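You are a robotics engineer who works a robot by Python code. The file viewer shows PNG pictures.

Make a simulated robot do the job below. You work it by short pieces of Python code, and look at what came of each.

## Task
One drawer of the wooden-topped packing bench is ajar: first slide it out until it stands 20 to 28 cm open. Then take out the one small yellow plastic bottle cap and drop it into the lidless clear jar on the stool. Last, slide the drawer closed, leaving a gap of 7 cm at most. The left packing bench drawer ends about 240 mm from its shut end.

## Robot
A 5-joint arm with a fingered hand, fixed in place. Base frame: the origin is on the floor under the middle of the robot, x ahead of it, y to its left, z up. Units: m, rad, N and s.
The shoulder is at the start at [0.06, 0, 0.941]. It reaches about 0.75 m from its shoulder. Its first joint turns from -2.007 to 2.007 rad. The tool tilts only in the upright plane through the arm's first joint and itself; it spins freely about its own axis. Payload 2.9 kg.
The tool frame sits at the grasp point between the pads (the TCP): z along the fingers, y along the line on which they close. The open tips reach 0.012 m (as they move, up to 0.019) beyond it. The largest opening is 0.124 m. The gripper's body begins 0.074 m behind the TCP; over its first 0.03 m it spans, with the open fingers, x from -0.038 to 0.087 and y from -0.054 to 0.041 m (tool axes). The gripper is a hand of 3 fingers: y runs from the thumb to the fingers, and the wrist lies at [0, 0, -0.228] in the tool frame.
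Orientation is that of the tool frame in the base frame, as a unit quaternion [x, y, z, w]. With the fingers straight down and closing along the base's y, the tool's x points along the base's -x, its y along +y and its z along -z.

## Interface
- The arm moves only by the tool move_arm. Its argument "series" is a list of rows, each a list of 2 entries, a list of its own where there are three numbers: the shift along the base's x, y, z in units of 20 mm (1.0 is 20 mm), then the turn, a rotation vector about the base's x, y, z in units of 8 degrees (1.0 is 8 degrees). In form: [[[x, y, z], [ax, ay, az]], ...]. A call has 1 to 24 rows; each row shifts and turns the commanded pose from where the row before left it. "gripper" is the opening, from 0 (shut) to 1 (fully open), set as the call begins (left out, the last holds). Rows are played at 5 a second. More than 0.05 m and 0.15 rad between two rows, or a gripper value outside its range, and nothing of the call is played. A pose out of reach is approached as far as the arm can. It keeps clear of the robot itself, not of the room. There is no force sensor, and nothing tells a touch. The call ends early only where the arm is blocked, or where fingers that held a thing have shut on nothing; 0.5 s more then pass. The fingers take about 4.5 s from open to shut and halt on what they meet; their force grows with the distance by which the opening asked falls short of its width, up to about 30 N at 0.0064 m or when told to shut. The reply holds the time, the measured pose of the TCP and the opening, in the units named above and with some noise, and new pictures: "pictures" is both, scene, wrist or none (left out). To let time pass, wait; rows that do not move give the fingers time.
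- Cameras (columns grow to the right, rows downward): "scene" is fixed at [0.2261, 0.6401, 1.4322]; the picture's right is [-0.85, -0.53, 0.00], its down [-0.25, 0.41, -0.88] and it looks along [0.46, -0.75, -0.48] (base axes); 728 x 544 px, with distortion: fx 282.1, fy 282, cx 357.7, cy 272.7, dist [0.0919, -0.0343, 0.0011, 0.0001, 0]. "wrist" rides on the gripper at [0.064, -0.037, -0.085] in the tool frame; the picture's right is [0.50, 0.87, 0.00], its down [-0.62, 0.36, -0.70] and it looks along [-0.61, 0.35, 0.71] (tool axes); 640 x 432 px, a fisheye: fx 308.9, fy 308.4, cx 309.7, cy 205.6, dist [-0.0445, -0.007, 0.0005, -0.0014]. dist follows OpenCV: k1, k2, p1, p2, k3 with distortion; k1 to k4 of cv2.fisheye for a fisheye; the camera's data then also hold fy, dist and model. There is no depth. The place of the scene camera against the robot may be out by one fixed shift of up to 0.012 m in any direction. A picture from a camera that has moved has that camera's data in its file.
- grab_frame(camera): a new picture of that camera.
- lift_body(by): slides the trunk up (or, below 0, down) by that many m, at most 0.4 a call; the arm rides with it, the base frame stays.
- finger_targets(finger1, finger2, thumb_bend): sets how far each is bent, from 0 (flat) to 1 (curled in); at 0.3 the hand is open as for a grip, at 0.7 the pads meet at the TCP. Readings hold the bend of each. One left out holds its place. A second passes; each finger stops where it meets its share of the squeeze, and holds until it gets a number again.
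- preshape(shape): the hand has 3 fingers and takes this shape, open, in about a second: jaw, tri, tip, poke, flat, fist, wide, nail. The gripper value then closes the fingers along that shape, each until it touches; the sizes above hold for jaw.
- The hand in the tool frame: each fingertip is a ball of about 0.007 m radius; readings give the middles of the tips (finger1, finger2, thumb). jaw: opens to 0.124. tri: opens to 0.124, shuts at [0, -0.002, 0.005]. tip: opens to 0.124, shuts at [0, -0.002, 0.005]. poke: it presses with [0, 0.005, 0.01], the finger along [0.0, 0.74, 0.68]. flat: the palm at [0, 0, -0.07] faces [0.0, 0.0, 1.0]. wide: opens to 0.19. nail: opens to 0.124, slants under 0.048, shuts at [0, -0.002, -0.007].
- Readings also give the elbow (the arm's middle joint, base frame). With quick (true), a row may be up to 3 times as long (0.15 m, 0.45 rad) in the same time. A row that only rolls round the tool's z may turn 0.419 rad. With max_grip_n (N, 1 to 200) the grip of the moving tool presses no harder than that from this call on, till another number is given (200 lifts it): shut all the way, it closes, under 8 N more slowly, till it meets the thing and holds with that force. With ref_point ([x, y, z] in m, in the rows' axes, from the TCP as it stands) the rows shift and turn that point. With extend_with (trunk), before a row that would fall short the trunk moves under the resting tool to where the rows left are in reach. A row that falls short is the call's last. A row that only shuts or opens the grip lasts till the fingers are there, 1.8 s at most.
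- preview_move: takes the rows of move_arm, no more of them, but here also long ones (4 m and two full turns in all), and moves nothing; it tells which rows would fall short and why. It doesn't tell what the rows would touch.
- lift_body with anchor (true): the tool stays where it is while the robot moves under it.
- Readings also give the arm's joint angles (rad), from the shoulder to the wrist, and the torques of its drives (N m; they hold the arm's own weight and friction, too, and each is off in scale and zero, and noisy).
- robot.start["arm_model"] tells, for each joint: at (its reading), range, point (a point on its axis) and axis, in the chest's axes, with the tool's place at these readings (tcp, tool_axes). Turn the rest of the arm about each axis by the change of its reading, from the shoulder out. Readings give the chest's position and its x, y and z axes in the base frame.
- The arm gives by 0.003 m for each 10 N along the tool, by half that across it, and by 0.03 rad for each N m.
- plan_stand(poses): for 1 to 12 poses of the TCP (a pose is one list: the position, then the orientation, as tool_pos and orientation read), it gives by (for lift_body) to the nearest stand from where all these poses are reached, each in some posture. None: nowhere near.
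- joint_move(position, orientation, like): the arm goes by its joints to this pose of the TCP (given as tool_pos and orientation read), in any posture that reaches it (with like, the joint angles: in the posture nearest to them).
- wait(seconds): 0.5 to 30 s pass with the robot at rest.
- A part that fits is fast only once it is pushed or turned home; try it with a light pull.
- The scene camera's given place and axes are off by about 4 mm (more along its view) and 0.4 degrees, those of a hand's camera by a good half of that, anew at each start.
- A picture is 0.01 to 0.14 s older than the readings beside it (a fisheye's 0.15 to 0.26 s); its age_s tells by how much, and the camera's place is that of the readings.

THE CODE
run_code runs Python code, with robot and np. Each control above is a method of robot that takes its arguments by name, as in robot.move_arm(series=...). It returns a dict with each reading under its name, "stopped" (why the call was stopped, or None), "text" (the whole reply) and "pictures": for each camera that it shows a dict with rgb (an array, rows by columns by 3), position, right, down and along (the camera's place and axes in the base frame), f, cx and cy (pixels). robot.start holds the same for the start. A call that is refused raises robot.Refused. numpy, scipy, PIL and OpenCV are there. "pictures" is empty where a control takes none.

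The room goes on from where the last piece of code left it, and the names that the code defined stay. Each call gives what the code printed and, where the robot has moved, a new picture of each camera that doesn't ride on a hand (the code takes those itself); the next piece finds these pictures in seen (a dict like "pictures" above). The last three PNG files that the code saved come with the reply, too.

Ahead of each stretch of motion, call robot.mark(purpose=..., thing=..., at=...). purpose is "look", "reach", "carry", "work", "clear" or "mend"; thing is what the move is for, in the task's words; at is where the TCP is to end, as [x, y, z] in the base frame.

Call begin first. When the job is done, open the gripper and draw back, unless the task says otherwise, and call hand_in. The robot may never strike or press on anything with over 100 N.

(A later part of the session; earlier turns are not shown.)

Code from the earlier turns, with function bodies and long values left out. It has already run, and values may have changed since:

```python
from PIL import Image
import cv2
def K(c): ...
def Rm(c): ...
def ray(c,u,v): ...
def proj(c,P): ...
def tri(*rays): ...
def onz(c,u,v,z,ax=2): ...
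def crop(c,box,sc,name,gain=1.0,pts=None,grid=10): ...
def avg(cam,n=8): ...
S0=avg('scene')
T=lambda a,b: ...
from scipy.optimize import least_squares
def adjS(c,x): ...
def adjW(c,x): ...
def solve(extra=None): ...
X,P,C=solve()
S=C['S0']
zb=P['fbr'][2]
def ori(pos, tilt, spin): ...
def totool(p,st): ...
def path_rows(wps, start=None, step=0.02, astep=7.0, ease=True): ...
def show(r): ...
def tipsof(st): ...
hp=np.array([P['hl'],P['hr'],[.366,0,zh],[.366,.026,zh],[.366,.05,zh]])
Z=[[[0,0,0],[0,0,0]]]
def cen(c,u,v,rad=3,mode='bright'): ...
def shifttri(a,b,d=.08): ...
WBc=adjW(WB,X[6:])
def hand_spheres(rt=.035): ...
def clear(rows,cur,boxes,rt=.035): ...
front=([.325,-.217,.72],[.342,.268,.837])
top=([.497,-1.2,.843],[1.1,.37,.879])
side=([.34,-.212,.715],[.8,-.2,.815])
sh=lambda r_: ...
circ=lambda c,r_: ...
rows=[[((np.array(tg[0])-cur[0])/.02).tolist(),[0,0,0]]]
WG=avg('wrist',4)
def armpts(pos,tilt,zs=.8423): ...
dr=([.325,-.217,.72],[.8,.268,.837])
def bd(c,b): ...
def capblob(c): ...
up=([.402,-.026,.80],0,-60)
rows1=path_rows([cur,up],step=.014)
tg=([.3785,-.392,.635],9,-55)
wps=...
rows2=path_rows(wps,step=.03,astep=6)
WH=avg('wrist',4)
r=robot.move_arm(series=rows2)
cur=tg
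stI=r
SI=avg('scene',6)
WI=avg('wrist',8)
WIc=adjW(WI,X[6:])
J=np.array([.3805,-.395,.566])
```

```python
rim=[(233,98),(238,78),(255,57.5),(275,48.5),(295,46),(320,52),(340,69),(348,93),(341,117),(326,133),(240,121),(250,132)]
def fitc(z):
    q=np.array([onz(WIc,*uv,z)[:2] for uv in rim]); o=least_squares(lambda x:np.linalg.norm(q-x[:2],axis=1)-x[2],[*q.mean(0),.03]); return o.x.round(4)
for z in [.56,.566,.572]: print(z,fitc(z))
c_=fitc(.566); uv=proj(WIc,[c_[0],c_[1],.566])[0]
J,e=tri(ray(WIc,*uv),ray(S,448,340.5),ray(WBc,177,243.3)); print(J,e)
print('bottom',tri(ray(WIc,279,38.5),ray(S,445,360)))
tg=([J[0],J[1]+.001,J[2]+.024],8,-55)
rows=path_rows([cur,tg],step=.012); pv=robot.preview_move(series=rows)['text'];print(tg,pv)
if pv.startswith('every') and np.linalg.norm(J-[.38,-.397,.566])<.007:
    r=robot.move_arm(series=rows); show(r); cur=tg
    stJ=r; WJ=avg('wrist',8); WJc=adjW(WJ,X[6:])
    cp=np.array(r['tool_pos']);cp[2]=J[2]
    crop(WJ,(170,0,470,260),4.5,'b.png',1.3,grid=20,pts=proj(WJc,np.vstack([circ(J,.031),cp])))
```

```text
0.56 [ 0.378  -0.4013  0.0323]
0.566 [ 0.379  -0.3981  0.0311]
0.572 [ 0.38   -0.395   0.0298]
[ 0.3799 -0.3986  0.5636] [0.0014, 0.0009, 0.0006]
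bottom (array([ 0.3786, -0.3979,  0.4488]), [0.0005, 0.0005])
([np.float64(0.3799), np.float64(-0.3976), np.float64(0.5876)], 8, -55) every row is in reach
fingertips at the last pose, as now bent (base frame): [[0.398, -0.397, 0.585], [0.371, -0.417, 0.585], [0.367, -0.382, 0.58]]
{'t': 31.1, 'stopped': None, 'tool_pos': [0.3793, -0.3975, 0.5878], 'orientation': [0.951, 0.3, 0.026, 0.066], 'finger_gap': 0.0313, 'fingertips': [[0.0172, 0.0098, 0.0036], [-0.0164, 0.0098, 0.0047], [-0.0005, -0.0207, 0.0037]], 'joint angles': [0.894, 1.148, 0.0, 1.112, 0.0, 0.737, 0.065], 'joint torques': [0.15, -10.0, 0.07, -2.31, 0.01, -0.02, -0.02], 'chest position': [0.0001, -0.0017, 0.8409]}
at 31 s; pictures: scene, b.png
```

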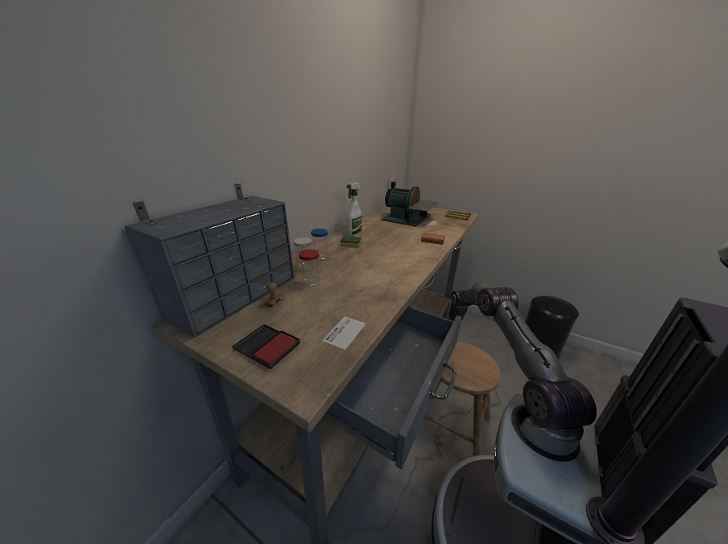

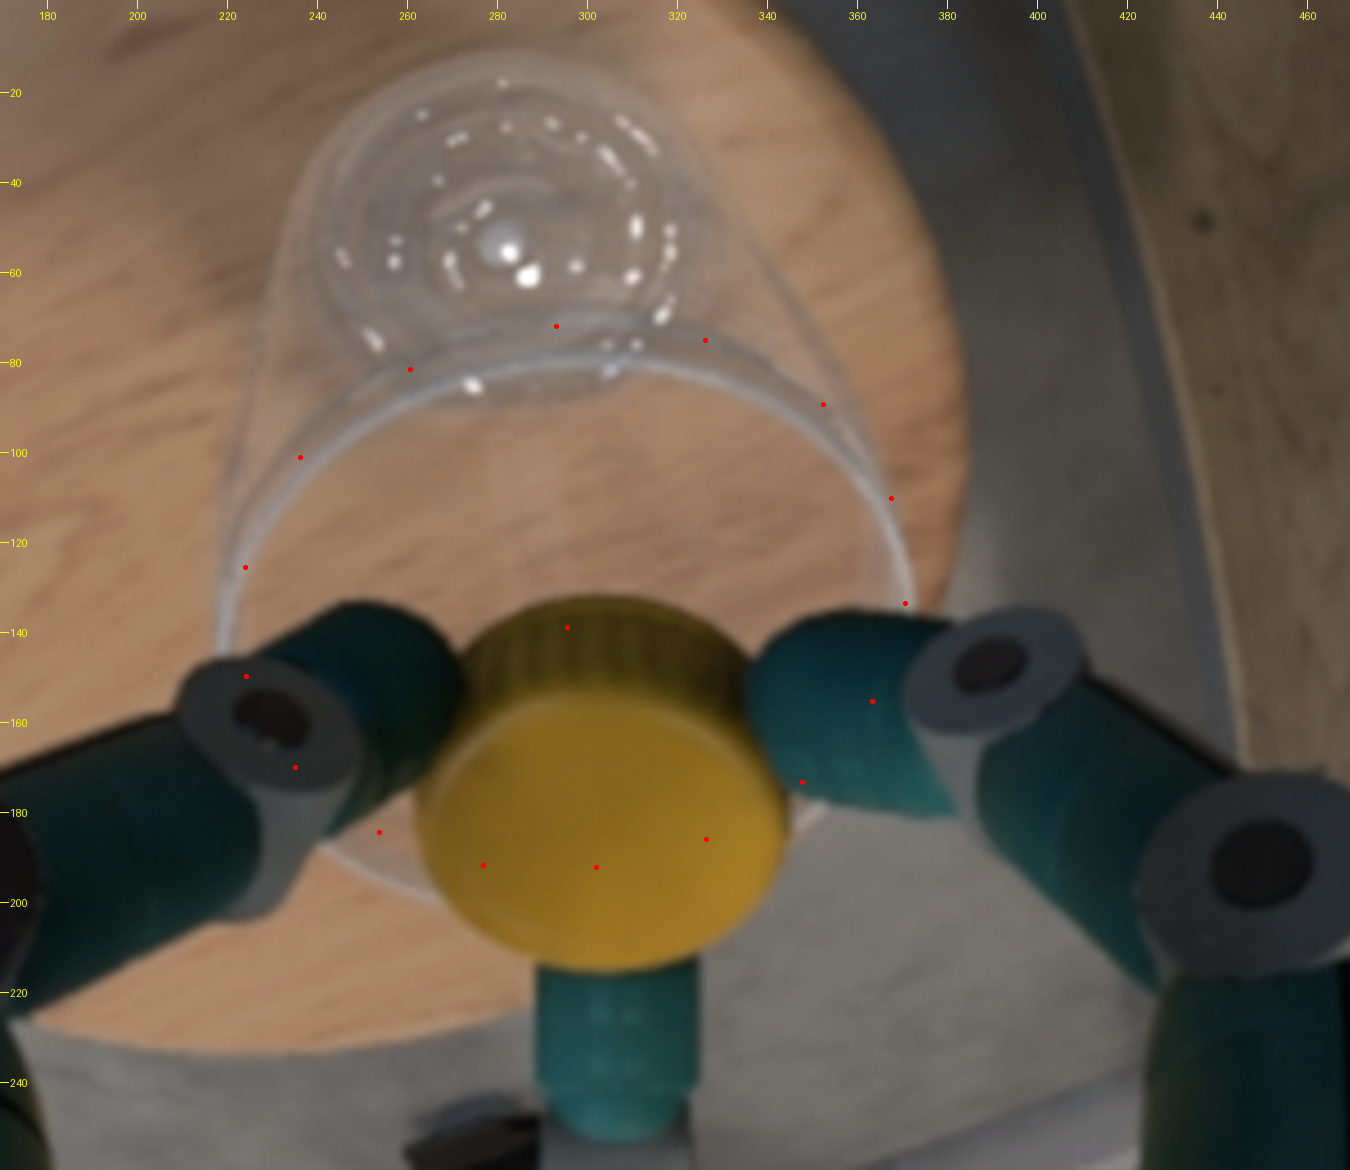

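```python
rimJ=[(219.5,140),(226,117),(240,100),(260,87.5),(280,81.5),(300,79.5),(325,83),(345,92.5),(362,108),(371,130),(351,179.5),(244,189),(264,199)]
def res(x):
    o=[]
    for c,rm in [(WIc,rim),(WJc,rimJ)]:
        for uv in rm:
            o_,d=ray(c,*uv); q=o_+d*(x[2]-o_[2])/d[2]; o.append(np.linalg.norm(q[:2]-x[:2])-x[3])
    return o
o=least_squares(res,[.38,-.398,.568,.031]);print(o.x.round(4),np.abs(o.fun).max())
print(tipsof(stJ))
for z in [.564,.567,.57]:
    q=np.array([onz(WJc,*uv,z)[:2] for uv in rimJ]); print(z,least_squares(lambda x:np.linalg.norm(q-x[:2],axis=1)-x[2],[*q.mean(0),.03]).x.round(4))
print('cap',onz(WJc,303,184,.5875))
```

```text
[ 0.3808 -0.392   0.5779  0.0283] 0.0006797570603608548
[[ 0.39926114 -0.3959666   0.58578968]
 [ 0.37185604 -0.41538601  0.58436954]
 [ 0.36747337 -0.38140271  0.58120924]]
0.564 [ 0.3772 -0.4021  0.0325]
0.567 [ 0.3779 -0.3999  0.0316]
0.57 [ 0.3787 -0.3977  0.0306]
cap [ 0.3783 -0.4003  0.5875]
at 31 s; pictures: none, as the robot has not moved
```

```python
tg=([cur[0][0],cur[0][1]+.001,cur[0][2]+.008],8,-55)
robot.mark(purpose='clear',thing='small yellow plastic bottle cap, dropped into the lidless clear jar',at=[float(a) for a in tg[0]])
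rows=[[[0,.05,.25],[0,0,0]],[[0,0,.15],[0,0,0]]]+Z*3
r=robot.move_arm(series=rows,gripper=.43); show(r); cur=tg
stK=r; WK=avg('wrist',6)
crop(WK,(170,0,470,260),4.5,'b.png',1.3,grid=20)
```

```text
{'t': 32.3, 'stopped': None, 'tool_pos': [0.3787, -0.3974, 0.5948], 'orientation': [0.951, 0.3, 0.026, 0.066], 'finger_gap': 0.0545, 'fingertips': [[0.0283, 0.016, 0.0039], [-0.0285, 0.016, 0.0045], [0.0001, -0.033, 0.004]], 'joint angles': [0.894, 1.126, 0.0, 1.127, 0.0, 0.744, 0.066], 'joint torques': [0.16, -9.28, 0.14, -2.32, 0.01, 0.01, -0.07], 'chest position': [0.0001, -0.0017, 0.8409]}
at 32 s; pictures: scene, b.png
```

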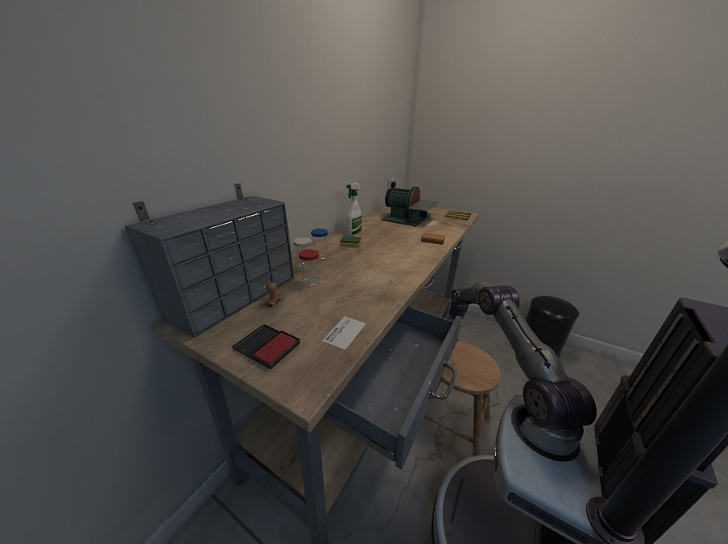

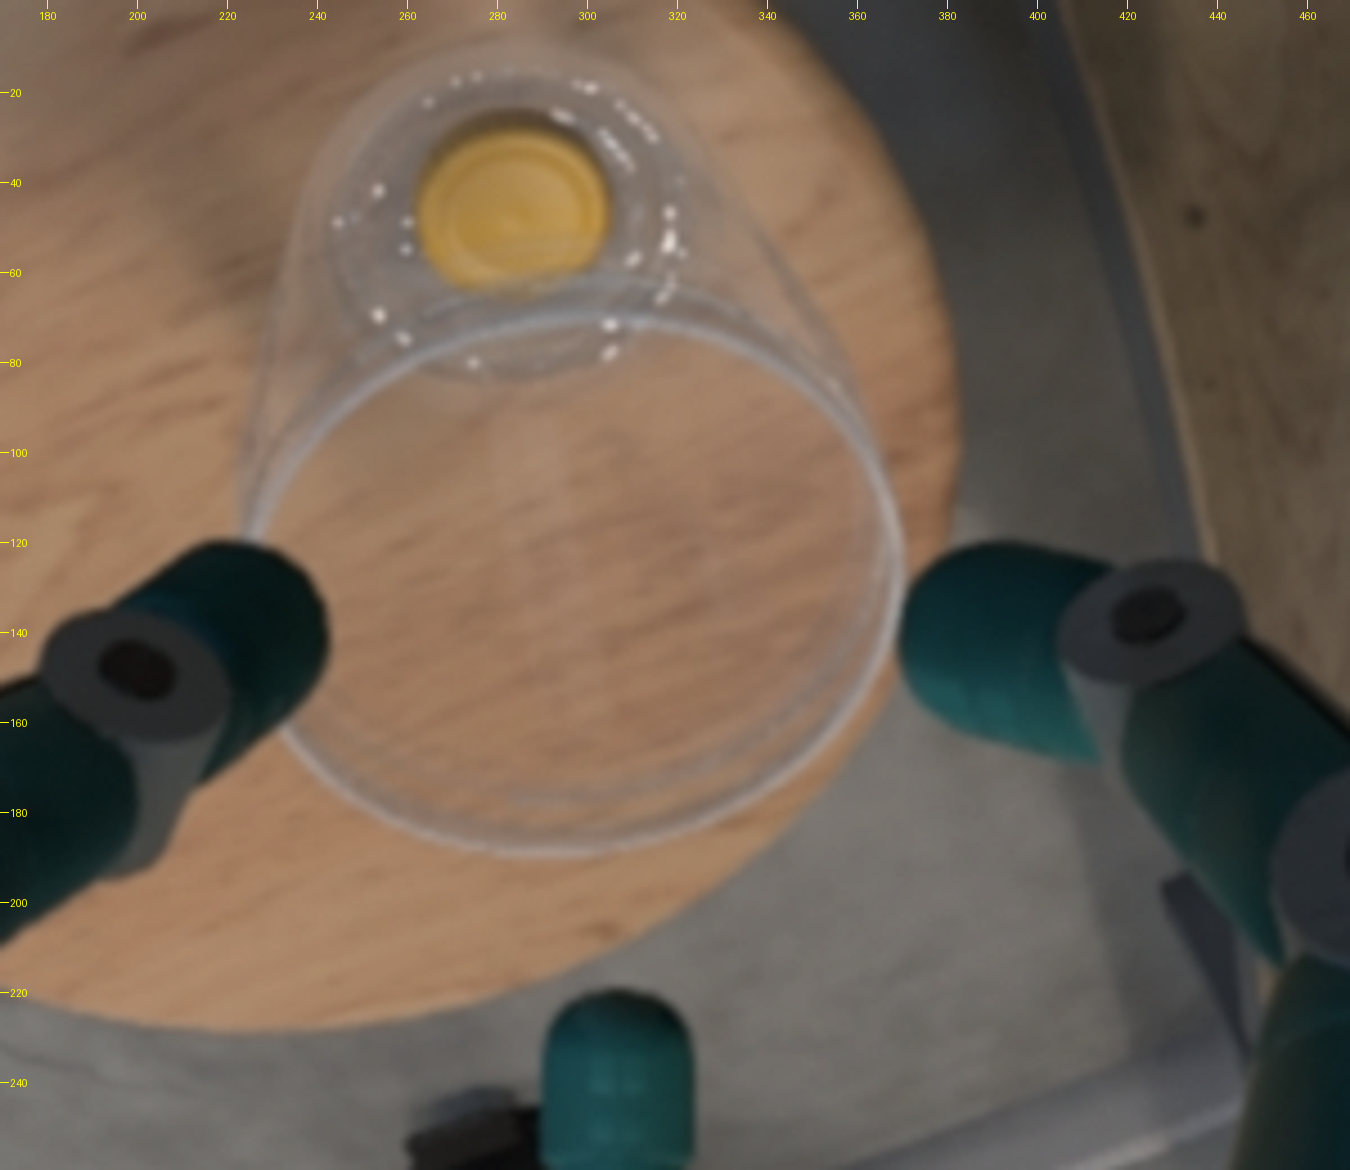

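```python
pre=([.283,.0265,.812],14,0)
wps=[cur,([.364,-.386,.68],8,-52),([.305,-.315,.81],8,-40),([.275,-.19,.865],9,-25),([.276,-.06,.862],12,-10),([.281,.012,.842],14,-1),pre]
rows=path_rows(wps,step=.03,astep=6)
print(len(rows),np.linalg.norm(np.array(rows),axis=2).max(0));print(clear(rows,cur,[front,top,side,([.28,-.045,.77],[.325,.095,.784])]))
print(robot.preview_move(series=rows)['text'])
def tcp_for_bar(bx,t):
    off=ori([.29,.0265,0],14,0).inv().apply(np.array([.290,.0265,.7765])-[.286,.0265,.7785])
    return (np.array([bx,.0265,.7785])+ori([bx,.0265,0],t,0).apply(off)).tolist()
g=(tcp_for_bar(.286,14),14,0)
wpush=[g]+[(tcp_for_bar(b,t),t,0) for b,t in [(.34,23),(.40,36),(.455,50),(.509,63)]]
rp=path_rows(wpush,step=.014,astep=6)
print(len(rp),np.linalg.norm(np.array(rp),axis=2).max(0));print(clear(rp,g,[top],.034))
first=[((np.array(g[0])-cur[0])/.02).tolist(),(np.degrees((ori(*g)*ori(*cur).inv()).as_rotvec())/8).tolist()]
print(robot.preview_move(series=[first]+rp)['text'])
print([round(armpts(p,t)[3],3) for p,t,_ in wpush])
print(robot.plan_stand(poses=[list(p)+ori(p,t,sp).as_quat().tolist() for p,t,sp in wpush])['text'])
```

```text
24 [1.78665214 0.47529188]
[[ 0.378 -0.396  0.609  0.099  0.089  0.087  0.272]
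 [ 0.376 -0.395  0.626  0.094  0.09   0.083  0.266]
 [ 0.372 -0.392  0.646  0.089  0.093  0.08   0.259]
 [ 0.367 -0.389  0.667  0.082  0.097  0.076  0.251]
 [ 0.361 -0.384  0.689  0.074  0.104  0.07   0.244]
 [ 0.352 -0.376  0.714  0.062  0.11   0.062  0.234]
 [ 0.341 -0.365  0.74   0.047  0.111  0.051  0.222]
 [ 0.328 -0.351  0.766  0.031  0.111  0.044  0.212]
 [ 0.315 -0.334  0.79   0.027  0.118  0.045  0.202]
 [ 0.305 -0.315  0.81   0.03   0.128  0.055  0.194]
 [ 0.296 -0.292  0.828  0.046  0.139  0.056  0.184]
 [ 0.286 -0.262  0.845  0.022  0.15   0.041  0.173]
 [ 0.279 -0.23   0.858  0.013  0.161  0.038  0.163]
 [ 0.275 -0.197  0.865  0.02   0.17   0.047  0.146]
 [ 0.275 -0.166  0.865  0.025  0.175  0.062  0.119]
 [ 0.275 -0.135  0.864  0.025  0.178  0.07   0.095]
 [ 0.275 -0.104  0.864  0.026  0.18   0.08   0.077]
 [ 0.276 -0.075  0.863  0.027  0.183  0.097  0.069]
 [ 0.276 -0.048  0.861  0.027  0.185  0.118  0.067]
 [ 0.278 -0.022  0.856  0.024  0.187  0.137  0.061]
 [ 0.28   0.     0.849  0.021  0.187  0.156  0.054]
 [ 0.281  0.014  0.84   0.018  0.187  0.169  0.046]
 [ 0.282  0.022  0.826  0.015  0.186  0.176  0.034]
 [ 0.283  0.026  0.812  0.013  0.186  0.177  0.019]]
every row is in reach
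fingertips at the last pose, as now bent (base frame): [[0.299, 0.053, 0.813], [0.299, -0.002, 0.81], [0.251, 0.026, 0.8]]
20 [0.70980836 0.4493754 ]
[[0.296 0.027 0.777 0.176]
 [0.303 0.027 0.777 0.169]
 [0.313 0.027 0.777 0.161]
 [0.323 0.027 0.777 0.152]
 [0.334 0.027 0.777 0.142]
 [0.347 0.027 0.777 0.132]
 [0.36  0.027 0.777 0.121]
 [0.373 0.027 0.778 0.109]
 [0.387 0.027 0.778 0.097]
 [0.402 0.027 0.778 0.085]
 [0.416 0.027 0.778 0.073]
 [0.43  0.027 0.779 0.062]
 [0.443 0.027 0.779 0.052]
 [0.457 0.026 0.779 0.043]
 [0.469 0.026 0.779 0.035]
 [0.48  0.026 0.78  0.029]
 [0.491 0.026 0.78  0.022]
 [0.5   0.026 0.78  0.016]
 [0.507 0.026 0.78  0.012]
 [0.513 0.026 0.78  0.009]]
would fall short: row 1 (row 1: the arm can't take that pose from this posture; short by 0.292 m and 0.628 rad; another posture of the arm reaches the last pose; with extend_with the robot looks for a place from which the rows are in reach)
fingertips at the last pose, as now bent (base frame): [[0.522, 0.053, 0.794], [0.525, -0.003, 0.791], [0.501, 0.027, 0.749]]
[np.float64(0.235), np.float64(0.244), np.float64(0.243), np.float64(0.241), np.float64(0.254)]
by: 0.0
at 32 s; pictures: scene
```

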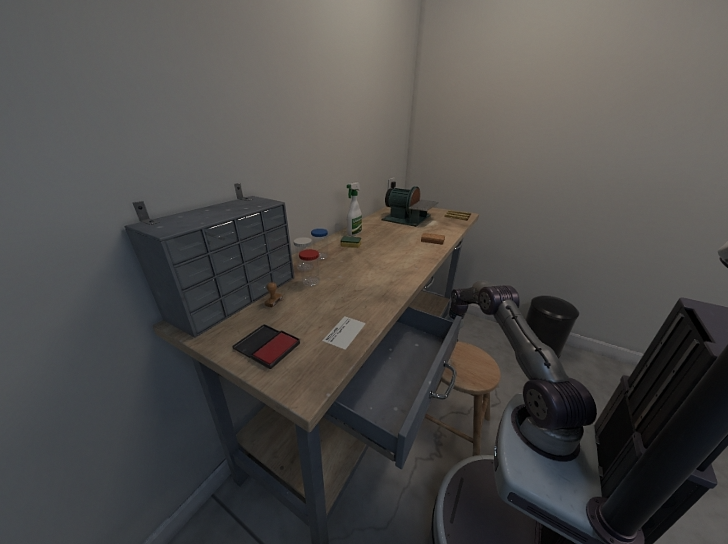

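```python
wps=[cur,([.364,-.39,.68],8,-52),([.295,-.33,.815],7,-40),([.262,-.20,.88],8,-22),([.270,-.065,.872],11,-8),([.280,.012,.845],13.5,-1),pre]
rows=path_rows(wps,step=.03,astep=6)
cl=clear(rows,cur,[front,top,side]);print(np.linalg.norm(np.array(rows),axis=2).max(0),cl[:,3])
pv=robot.preview_move(series=rows)['text'];print(pv)
if pv.startswith('every') and cl[:19,3].min()>.025:
    robot.mark(purpose='reach',thing='handle of the open packing bench drawer',at=g[0])
    r=robot.move_arm(series=rows); show(r); cur=pre
    stL=r; SL=avg('scene',4); WL=avg('wrist',4)
    crop(WL,(0,0,640,432),2,'b.png',1.6,grid=40,pts=proj(adjW(WL,X[6:]),np.vstack([hp-[.08,0,0],tipsof(stL)])))
    rg=path_rows([cur,g],step=.012)
    print(robot.preview_move(series=rg+rp)['text'])
```

```text
[1.88114652 0.56407448] [0.099 0.094 0.09  0.084 0.077 0.066 0.052 0.041 0.039 0.046 0.057 0.039
 0.033 0.041 0.045 0.044 0.042 0.04  0.036 0.031 0.024 0.019 0.015 0.013]
every row is in reach
fingertips at the last pose, as now bent (base frame): [[0.298, 0.053, 0.812], [0.299, -0.003, 0.81], [0.251, 0.026, 0.8]]
{'t': 38.2, 'stopped': None, 'tool_pos': [0.2819, 0.0271, 0.8122], 'orientation': [0.701, 0.702, 0.095, 0.075], 'finger_gap': 0.0546, 'fingertips': [[0.0288, 0.016, 0.0045], [-0.0289, 0.0177, 0.0053], [0.0001, -0.033, 0.004]], 'joint angles': [-0.113, -0.232, 0.0, 2.41, 0.0, 0.723, 0.112], 'joint torques': [0.46, -1.37, -0.04, -2.64, -0.02, -0.12, -0.03], 'chest position': [-0.0006, 0.0015, 0.8414]}
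every row is in reach
fingertips at the last pose, as now bent (base frame): [[0.522, 0.054, 0.794], [0.525, -0.004, 0.791], [0.5, 0.027, 0.749]]
at 38 s; pictures: scene, b.png
```

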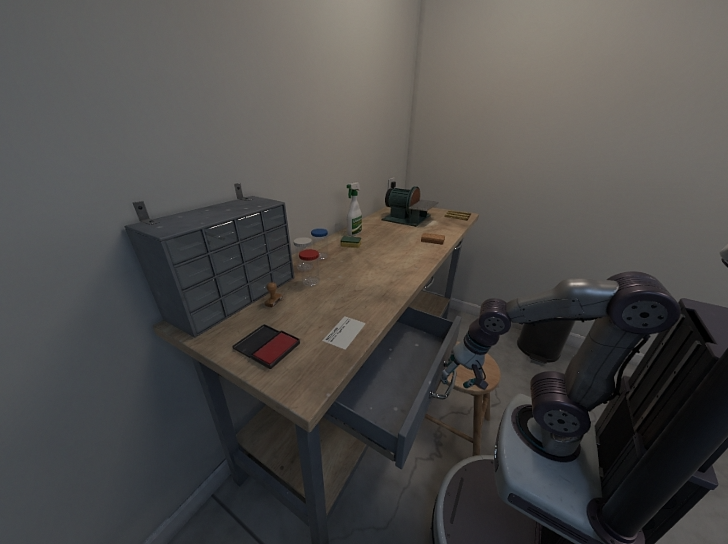

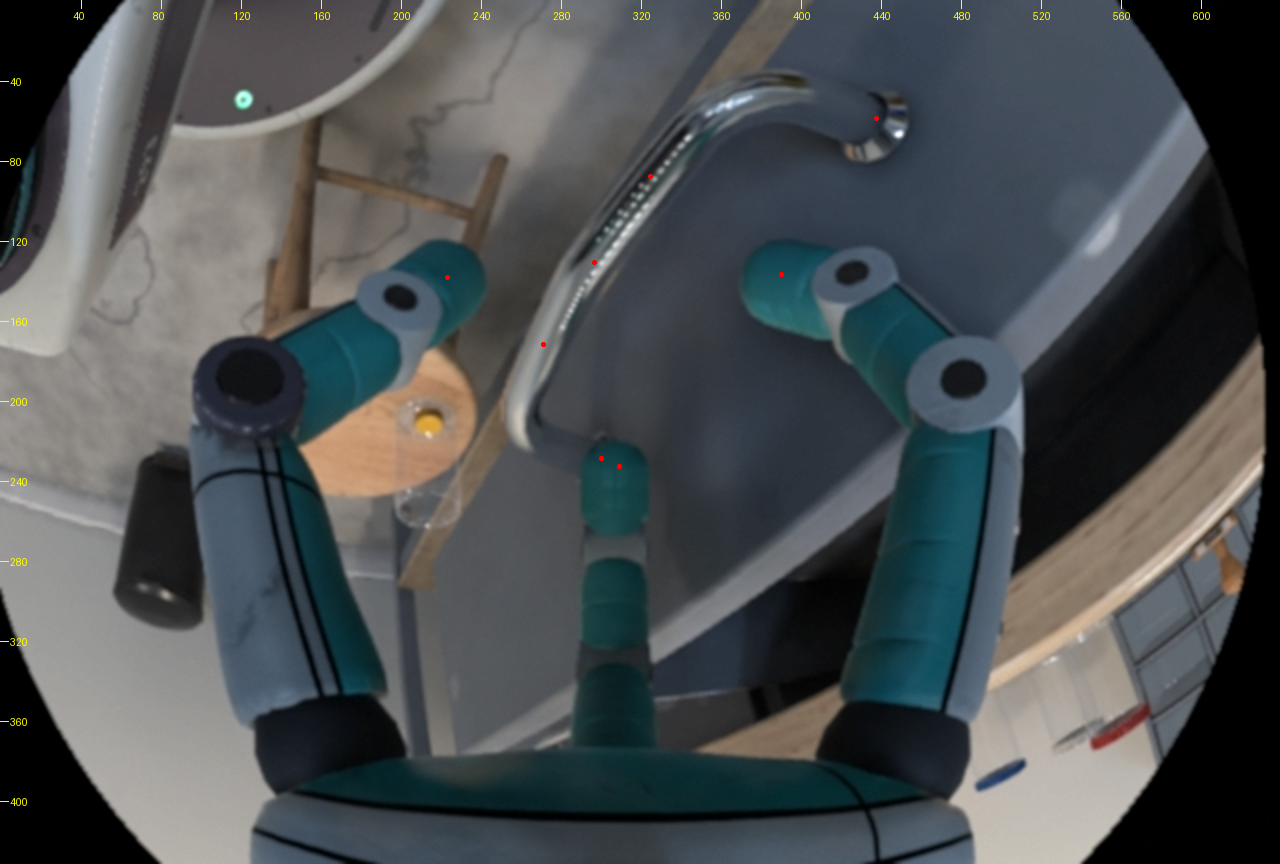

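```python
wpush=[g]+[(tcp_for_bar(b,t),t,0) for b,t in [(.34,23),(.40,37),(.455,52),(.508,66)]]
rp=path_rows(wpush,step=.013,astep=6)
pv=robot.preview_move(series=[[((np.array(g[0])-cur[0])/.02).tolist(),[0,0,0]]]+rp)['text'];print(len(rp),pv,clear(rp,g,[top],.034)[-3:])
assert pv.startswith('every')
r=robot.move_arm(series=rg); show(r); cur=g
assert r['stopped'] is None
r=robot.move_arm(series=Z,gripper=0,max_grip_n=16); show(r)
WM=avg('wrist',4); crop(WM,(0,0,640,432),2,'a.png',1.6,grid=40)
if .003<r['finger_gap']<.02:
    robot.mark(purpose='work',thing='slide the packing bench drawer closed',at=wpush[-1][0])
    r=robot.move_arm(series=rp); show(r); cur=wpush[-1]
stN=r; SN=avg('scene',6); WN=avg('wrist',6)
crop(WN,(0,0,640,432),2,'b.png',1.6,grid=40,pts=proj(adjW(WN,X[6:]),np.vstack([hp+[.142,0,0],tipsof(stN)])))
crop(SN,(300,270,510,450),6,'c.png',1.6,pts=proj(S,hp+[.142,0,0]))
```

```text
22 every row is in reach
fingertips at the last pose, as now bent (base frame): [[0.52, 0.054, 0.794], [0.523, -0.004, 0.792], [0.501, 0.027, 0.748]] [[0.5   0.026 0.78  0.018]
 [0.507 0.026 0.78  0.014]
 [0.512 0.026 0.78  0.012]]
{'t': 39.4, 'stopped': None, 'tool_pos': [0.2891, 0.0263, 0.7763], 'orientation': [0.701, 0.703, 0.094, 0.077], 'finger_gap': 0.0546, 'fingertips': [[0.0288, 0.016, 0.0045], [-0.0289, 0.0177, 0.0053], [0.0001, -0.033, 0.004]], 'joint angles': [-0.108, -0.131, 0.0, 2.496, 0.0, 0.536, 0.108], 'joint torques': [0.64, -2.28, -0.17, -1.93, -0.02, -0.2, -0.07], 'chest position': [-0.0005, 0.0016, 0.8414]}
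{'t': 42.4, 'stopped': None, 'tool_pos': [0.2885, 0.0263, 0.7757], 'orientation': [0.702, 0.702, 0.094, 0.077], 'finger_gap': 0.0083, 'fingertips': [[0.004, 0.0022, 0.0038], [-0.0032, 0.0023, 0.0024], [0.0, -0.0111, 0.0045]], 'joint angles': [-0.108, -0.127, 0.0, 2.501, 0.0, 0.525, 0.108], 'joint torques': [0.55, -3.6, 0.08, -3.78, 0.0, -0.75, -0.02], 'chest position': [-0.0004, 0.0017, 0.8413]}
{'t': 47.1, 'stopped': None, 'tool_pos': [0.5107, 0.0246, 0.7797], 'orientation': [0.593, 0.592, 0.407, 0.364], 'finger_gap': 0.0068, 'fingertips': [[0.004, 0.0022, 0.0038], [-0.0032, 0.0023, 0.0024], [0.0002, -0.0072, 0.0026]], 'joint angles': [-0.056, 0.48, 0.0, 2.457, 0.0, -0.949, 0.061], 'joint torques': [0.25, -6.49, 0.26, -2.26, -0.03, -1.27, -0.02], 'chest position': [0.0001, 0.0006, 0.8415]}
at 48 s; pictures: scene, a.png, b.png, c.png
```

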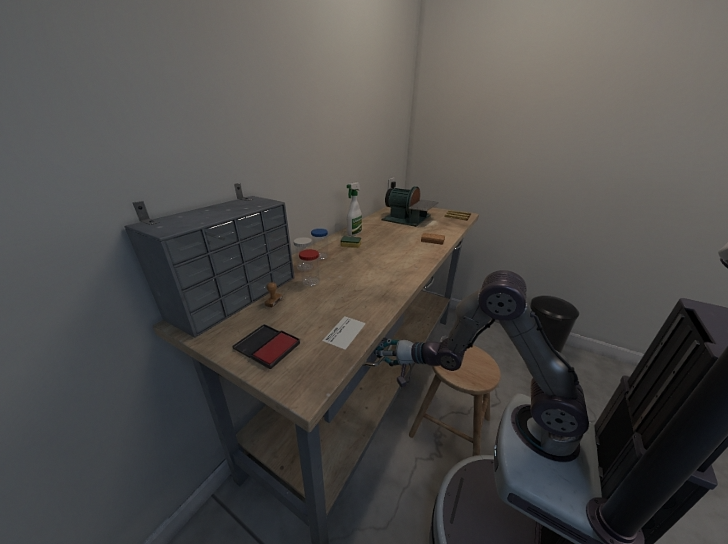

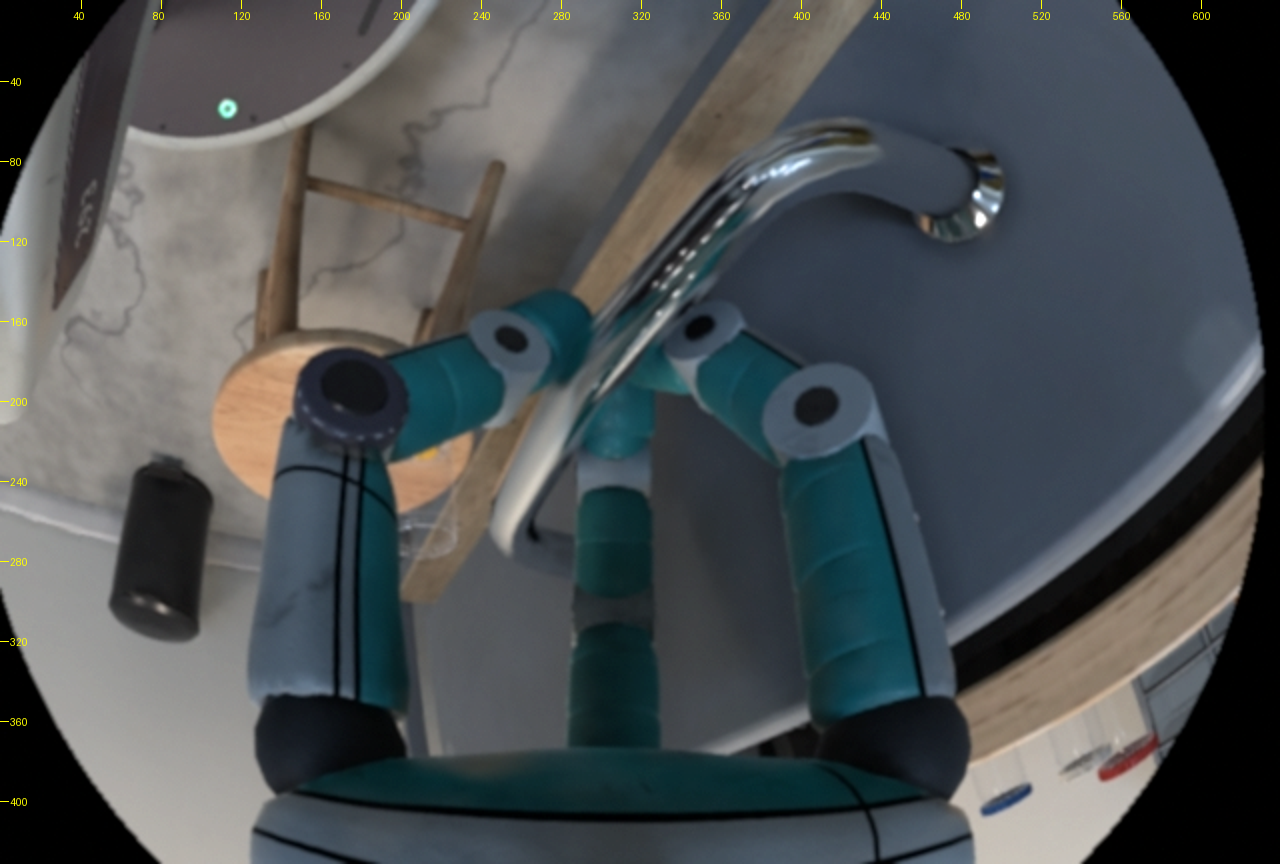

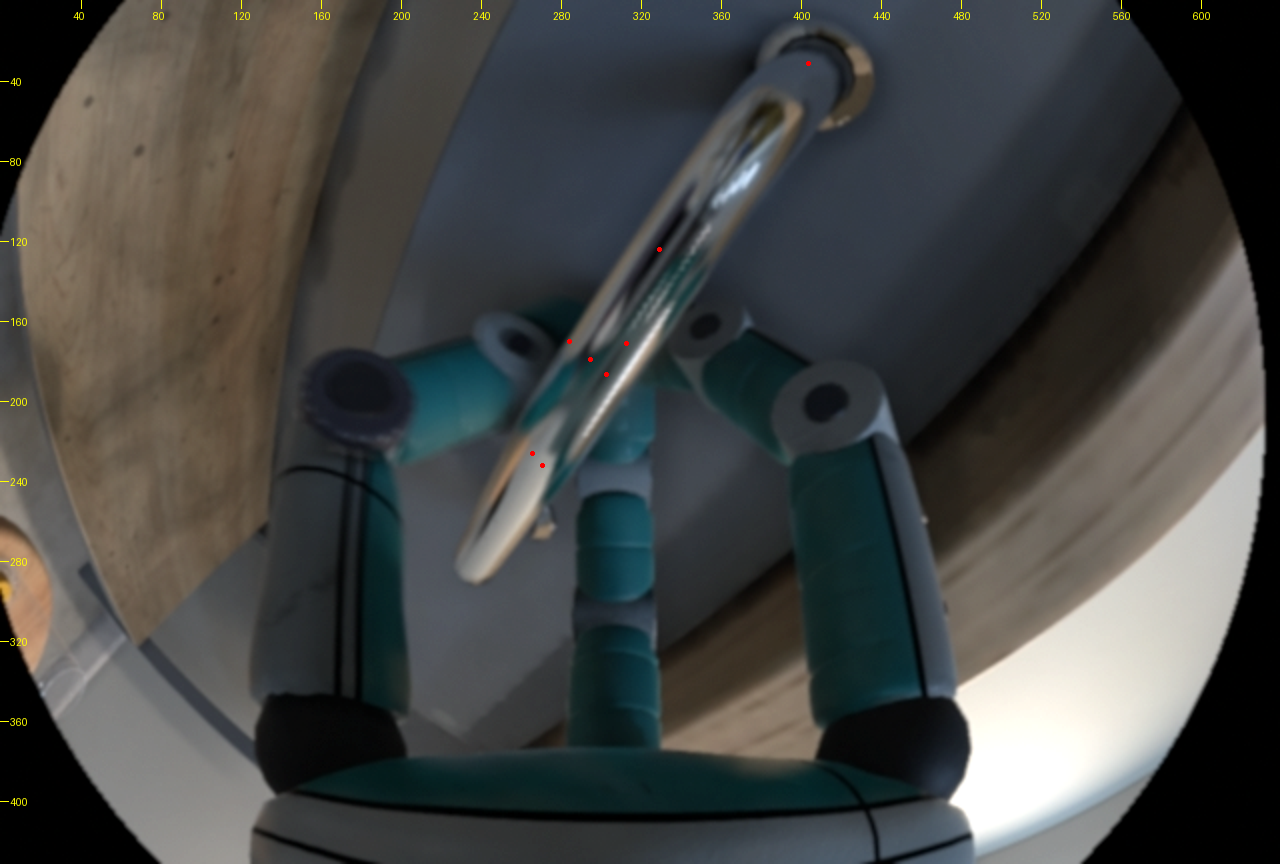

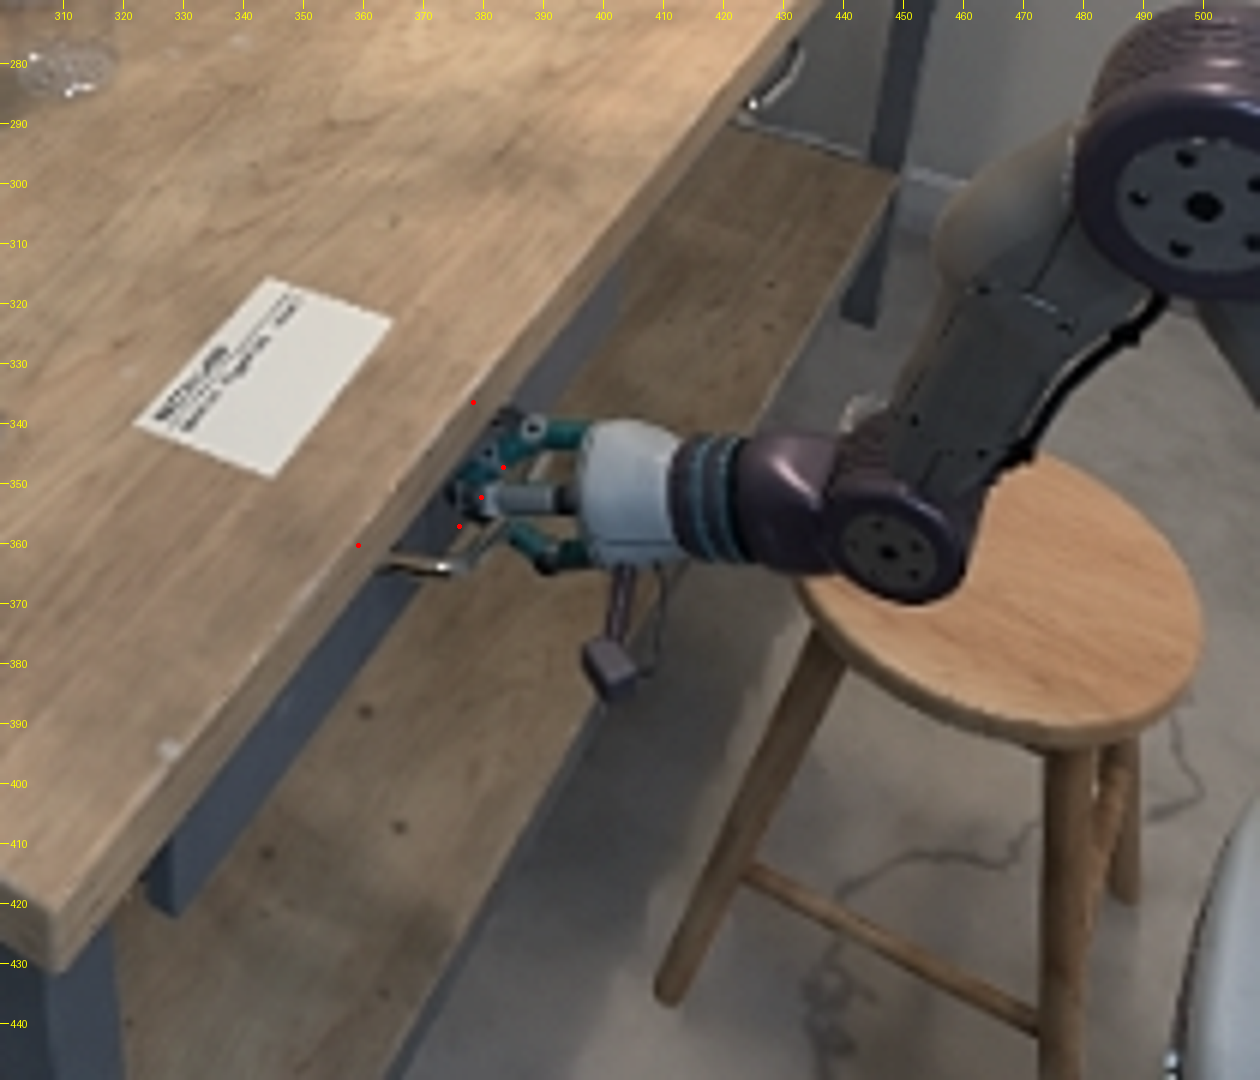

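```python
WNc=adjW(WN,X[6:])
print([onz(S,*uv,zb) for uv in [(328.6,422.7),(360,378.5),(400,323)]])
print([onz(WNc,*uv,zb) for uv in [(254,0),(218,85),(190,170)]], onz(WNc,406,38,P['hl'][1],1))
print(totool([.503,.026,.7785],stN))
crop(SN,(315,400,350,435),25,'c.png',2.2,grid=5,pts=proj(S,[P['fbl']+[d,0,0] for d in (.135,.145)]))
crop(WN,(0,230,340,432),4,'b.png',2.0,grid=20)
```

```text
[array([0.5325, 0.2666, 0.7206]), array([0.5346, 0.1026, 0.7206]), array([ 0.5384, -0.2107,  0.7206])]
[array([0.5318, 0.0706, 0.7206]), array([0.5346, 0.0271, 0.7206]), array([ 0.537 , -0.0276,  0.7206])] [0.6586 0.0885 0.7729]
[ 0.00158145 -0.00426807 -0.00647863]
at 48 s; pictures: c.png, b.png
```

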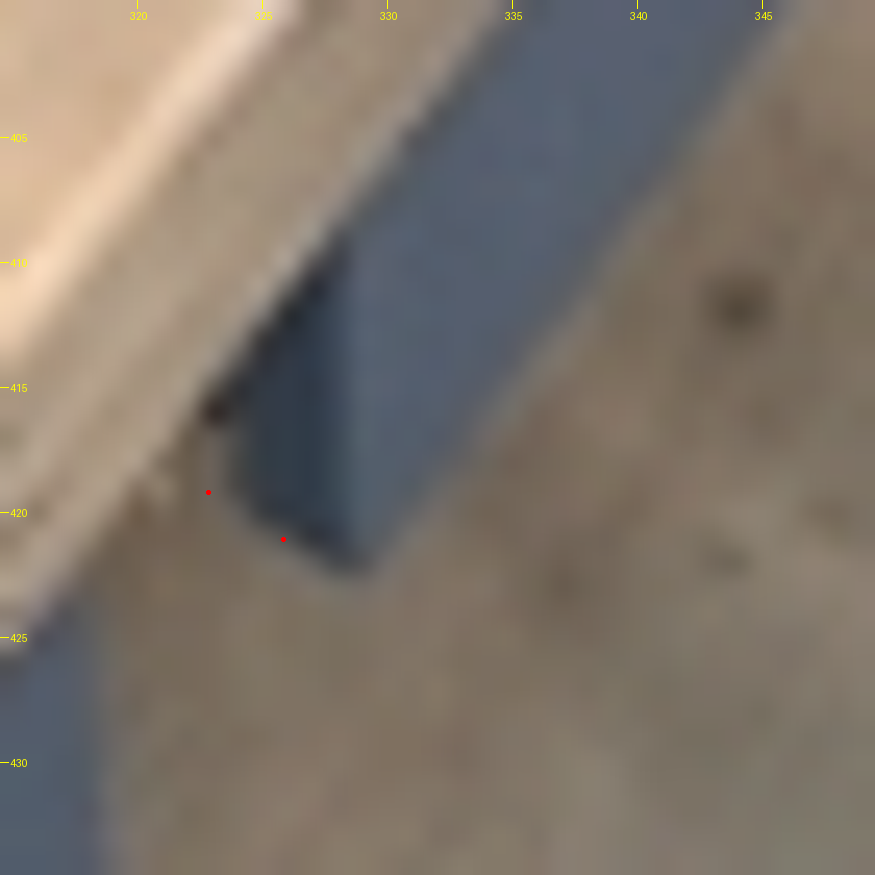

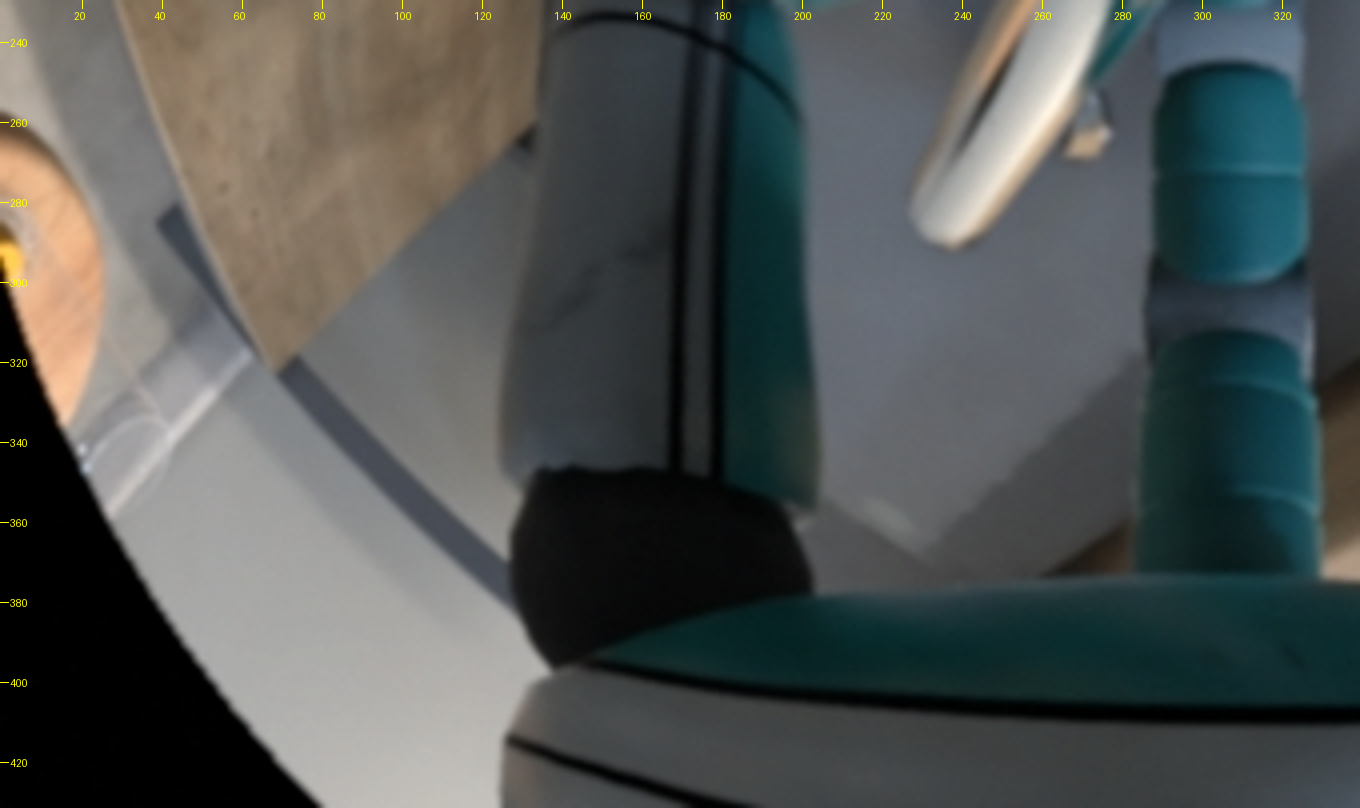

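```python
end=([.395,.022,.865],33,0)
wps=[cur,([.468,.025,.802],55,0),end]
rows=path_rows(wps,step=.016,astep=5)
bar=([.489,-.03,.772],[.501,.08,.784])
cl=clear(rows,cur,[top,bar],.036);print(cl)
pv=robot.preview_move(series=rows)['text'];print(pv)
if pv.startswith('every') and cl[:,3:].min()>.004:
    robot.mark(purpose='clear',thing='closed packing bench drawer',at=end[0])
    r=robot.move_arm(series=Z,gripper=.47); show(r)
    if r['finger_gap']>.048:
        r=robot.move_arm(series=rows,gripper=.6); show(r); cur=end
SO=avg('scene',6); WO=avg('wrist',6)
crop(WO,(0,0,640,432),2,'b.png',1.6,grid=40)
crop(SO,(300,270,510,450),6,'c.png',1.6,pts=proj(S,[P['fbl']+[.126,0,0]]))
d=np.abs(cv2.GaussianBlur(SO['rgb'].astype(float),(3,3),0)-cv2.GaussianBlur(S0['rgb'].astype(float),(3,3),0))
Image.fromarray(np.clip(d*5,0,255).astype(np.uint8)).save('a.png')
```

```text
[[0.505 0.026 0.783 0.013 0.012]
 [0.496 0.026 0.787 0.015 0.01 ]
 [0.485 0.026 0.792 0.016 0.01 ]
 [0.473 0.025 0.799 0.016 0.015]
 [0.461 0.025 0.806 0.021 0.022]
 [0.449 0.024 0.815 0.027 0.033]
 [0.437 0.024 0.824 0.033 0.046]
 [0.425 0.023 0.834 0.042 0.059]
 [0.415 0.023 0.843 0.052 0.073]
 [0.406 0.023 0.852 0.061 0.085]
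 [0.4   0.022 0.859 0.068 0.095]
 [0.395 0.022 0.865 0.074 0.103]]
every row is in reach
fingertips at the last pose, as now bent (base frame): [[0.399, 0.026, 0.862], [0.399, 0.015, 0.862], [0.389, 0.021, 0.856]]
{'t': 49.9, 'stopped': None, 'tool_pos': [0.5097, 0.0255, 0.7796], 'orientation': [0.594, 0.592, 0.406, 0.364], 'finger_gap': 0.0596, 'fingertips': [[0.0311, 0.0176, 0.0053], [-0.0324, 0.0184, 0.0036], [-0.0006, -0.0363, 0.0056]], 'joint angles': [-0.054, 0.476, 0.0, 2.463, 0.0, -0.949, 0.059], 'joint torques': [0.82, -5.88, 0.05, -2.46, 0.01, -0.92, -0.04], 'chest position': [-0.0007, -0.001, 0.8418]}
{'t': 52.8, 'stopped': None, 'tool_pos': [0.396, 0.021, 0.8644], 'orientation': [0.678, 0.678, 0.211, 0.189], 'finger_gap': 0.074, 'fingertips': [[0.0376, 0.0224, 0.0043], [-0.0379, 0.0221, 0.0054], [0.0003, -0.0442, 0.0052]], 'joint angles': [-0.059, -0.119, 0.0, 2.199, 0.0, 0.487, 0.061], 'joint torques': [0.56, -2.32, 0.17, -2.93, -0.03, -0.29, -0.05], 'chest position': [-0.0009, -0.0013, 0.8418]}
at 53 s; pictures: scene, b.png, c.png, a.png
```

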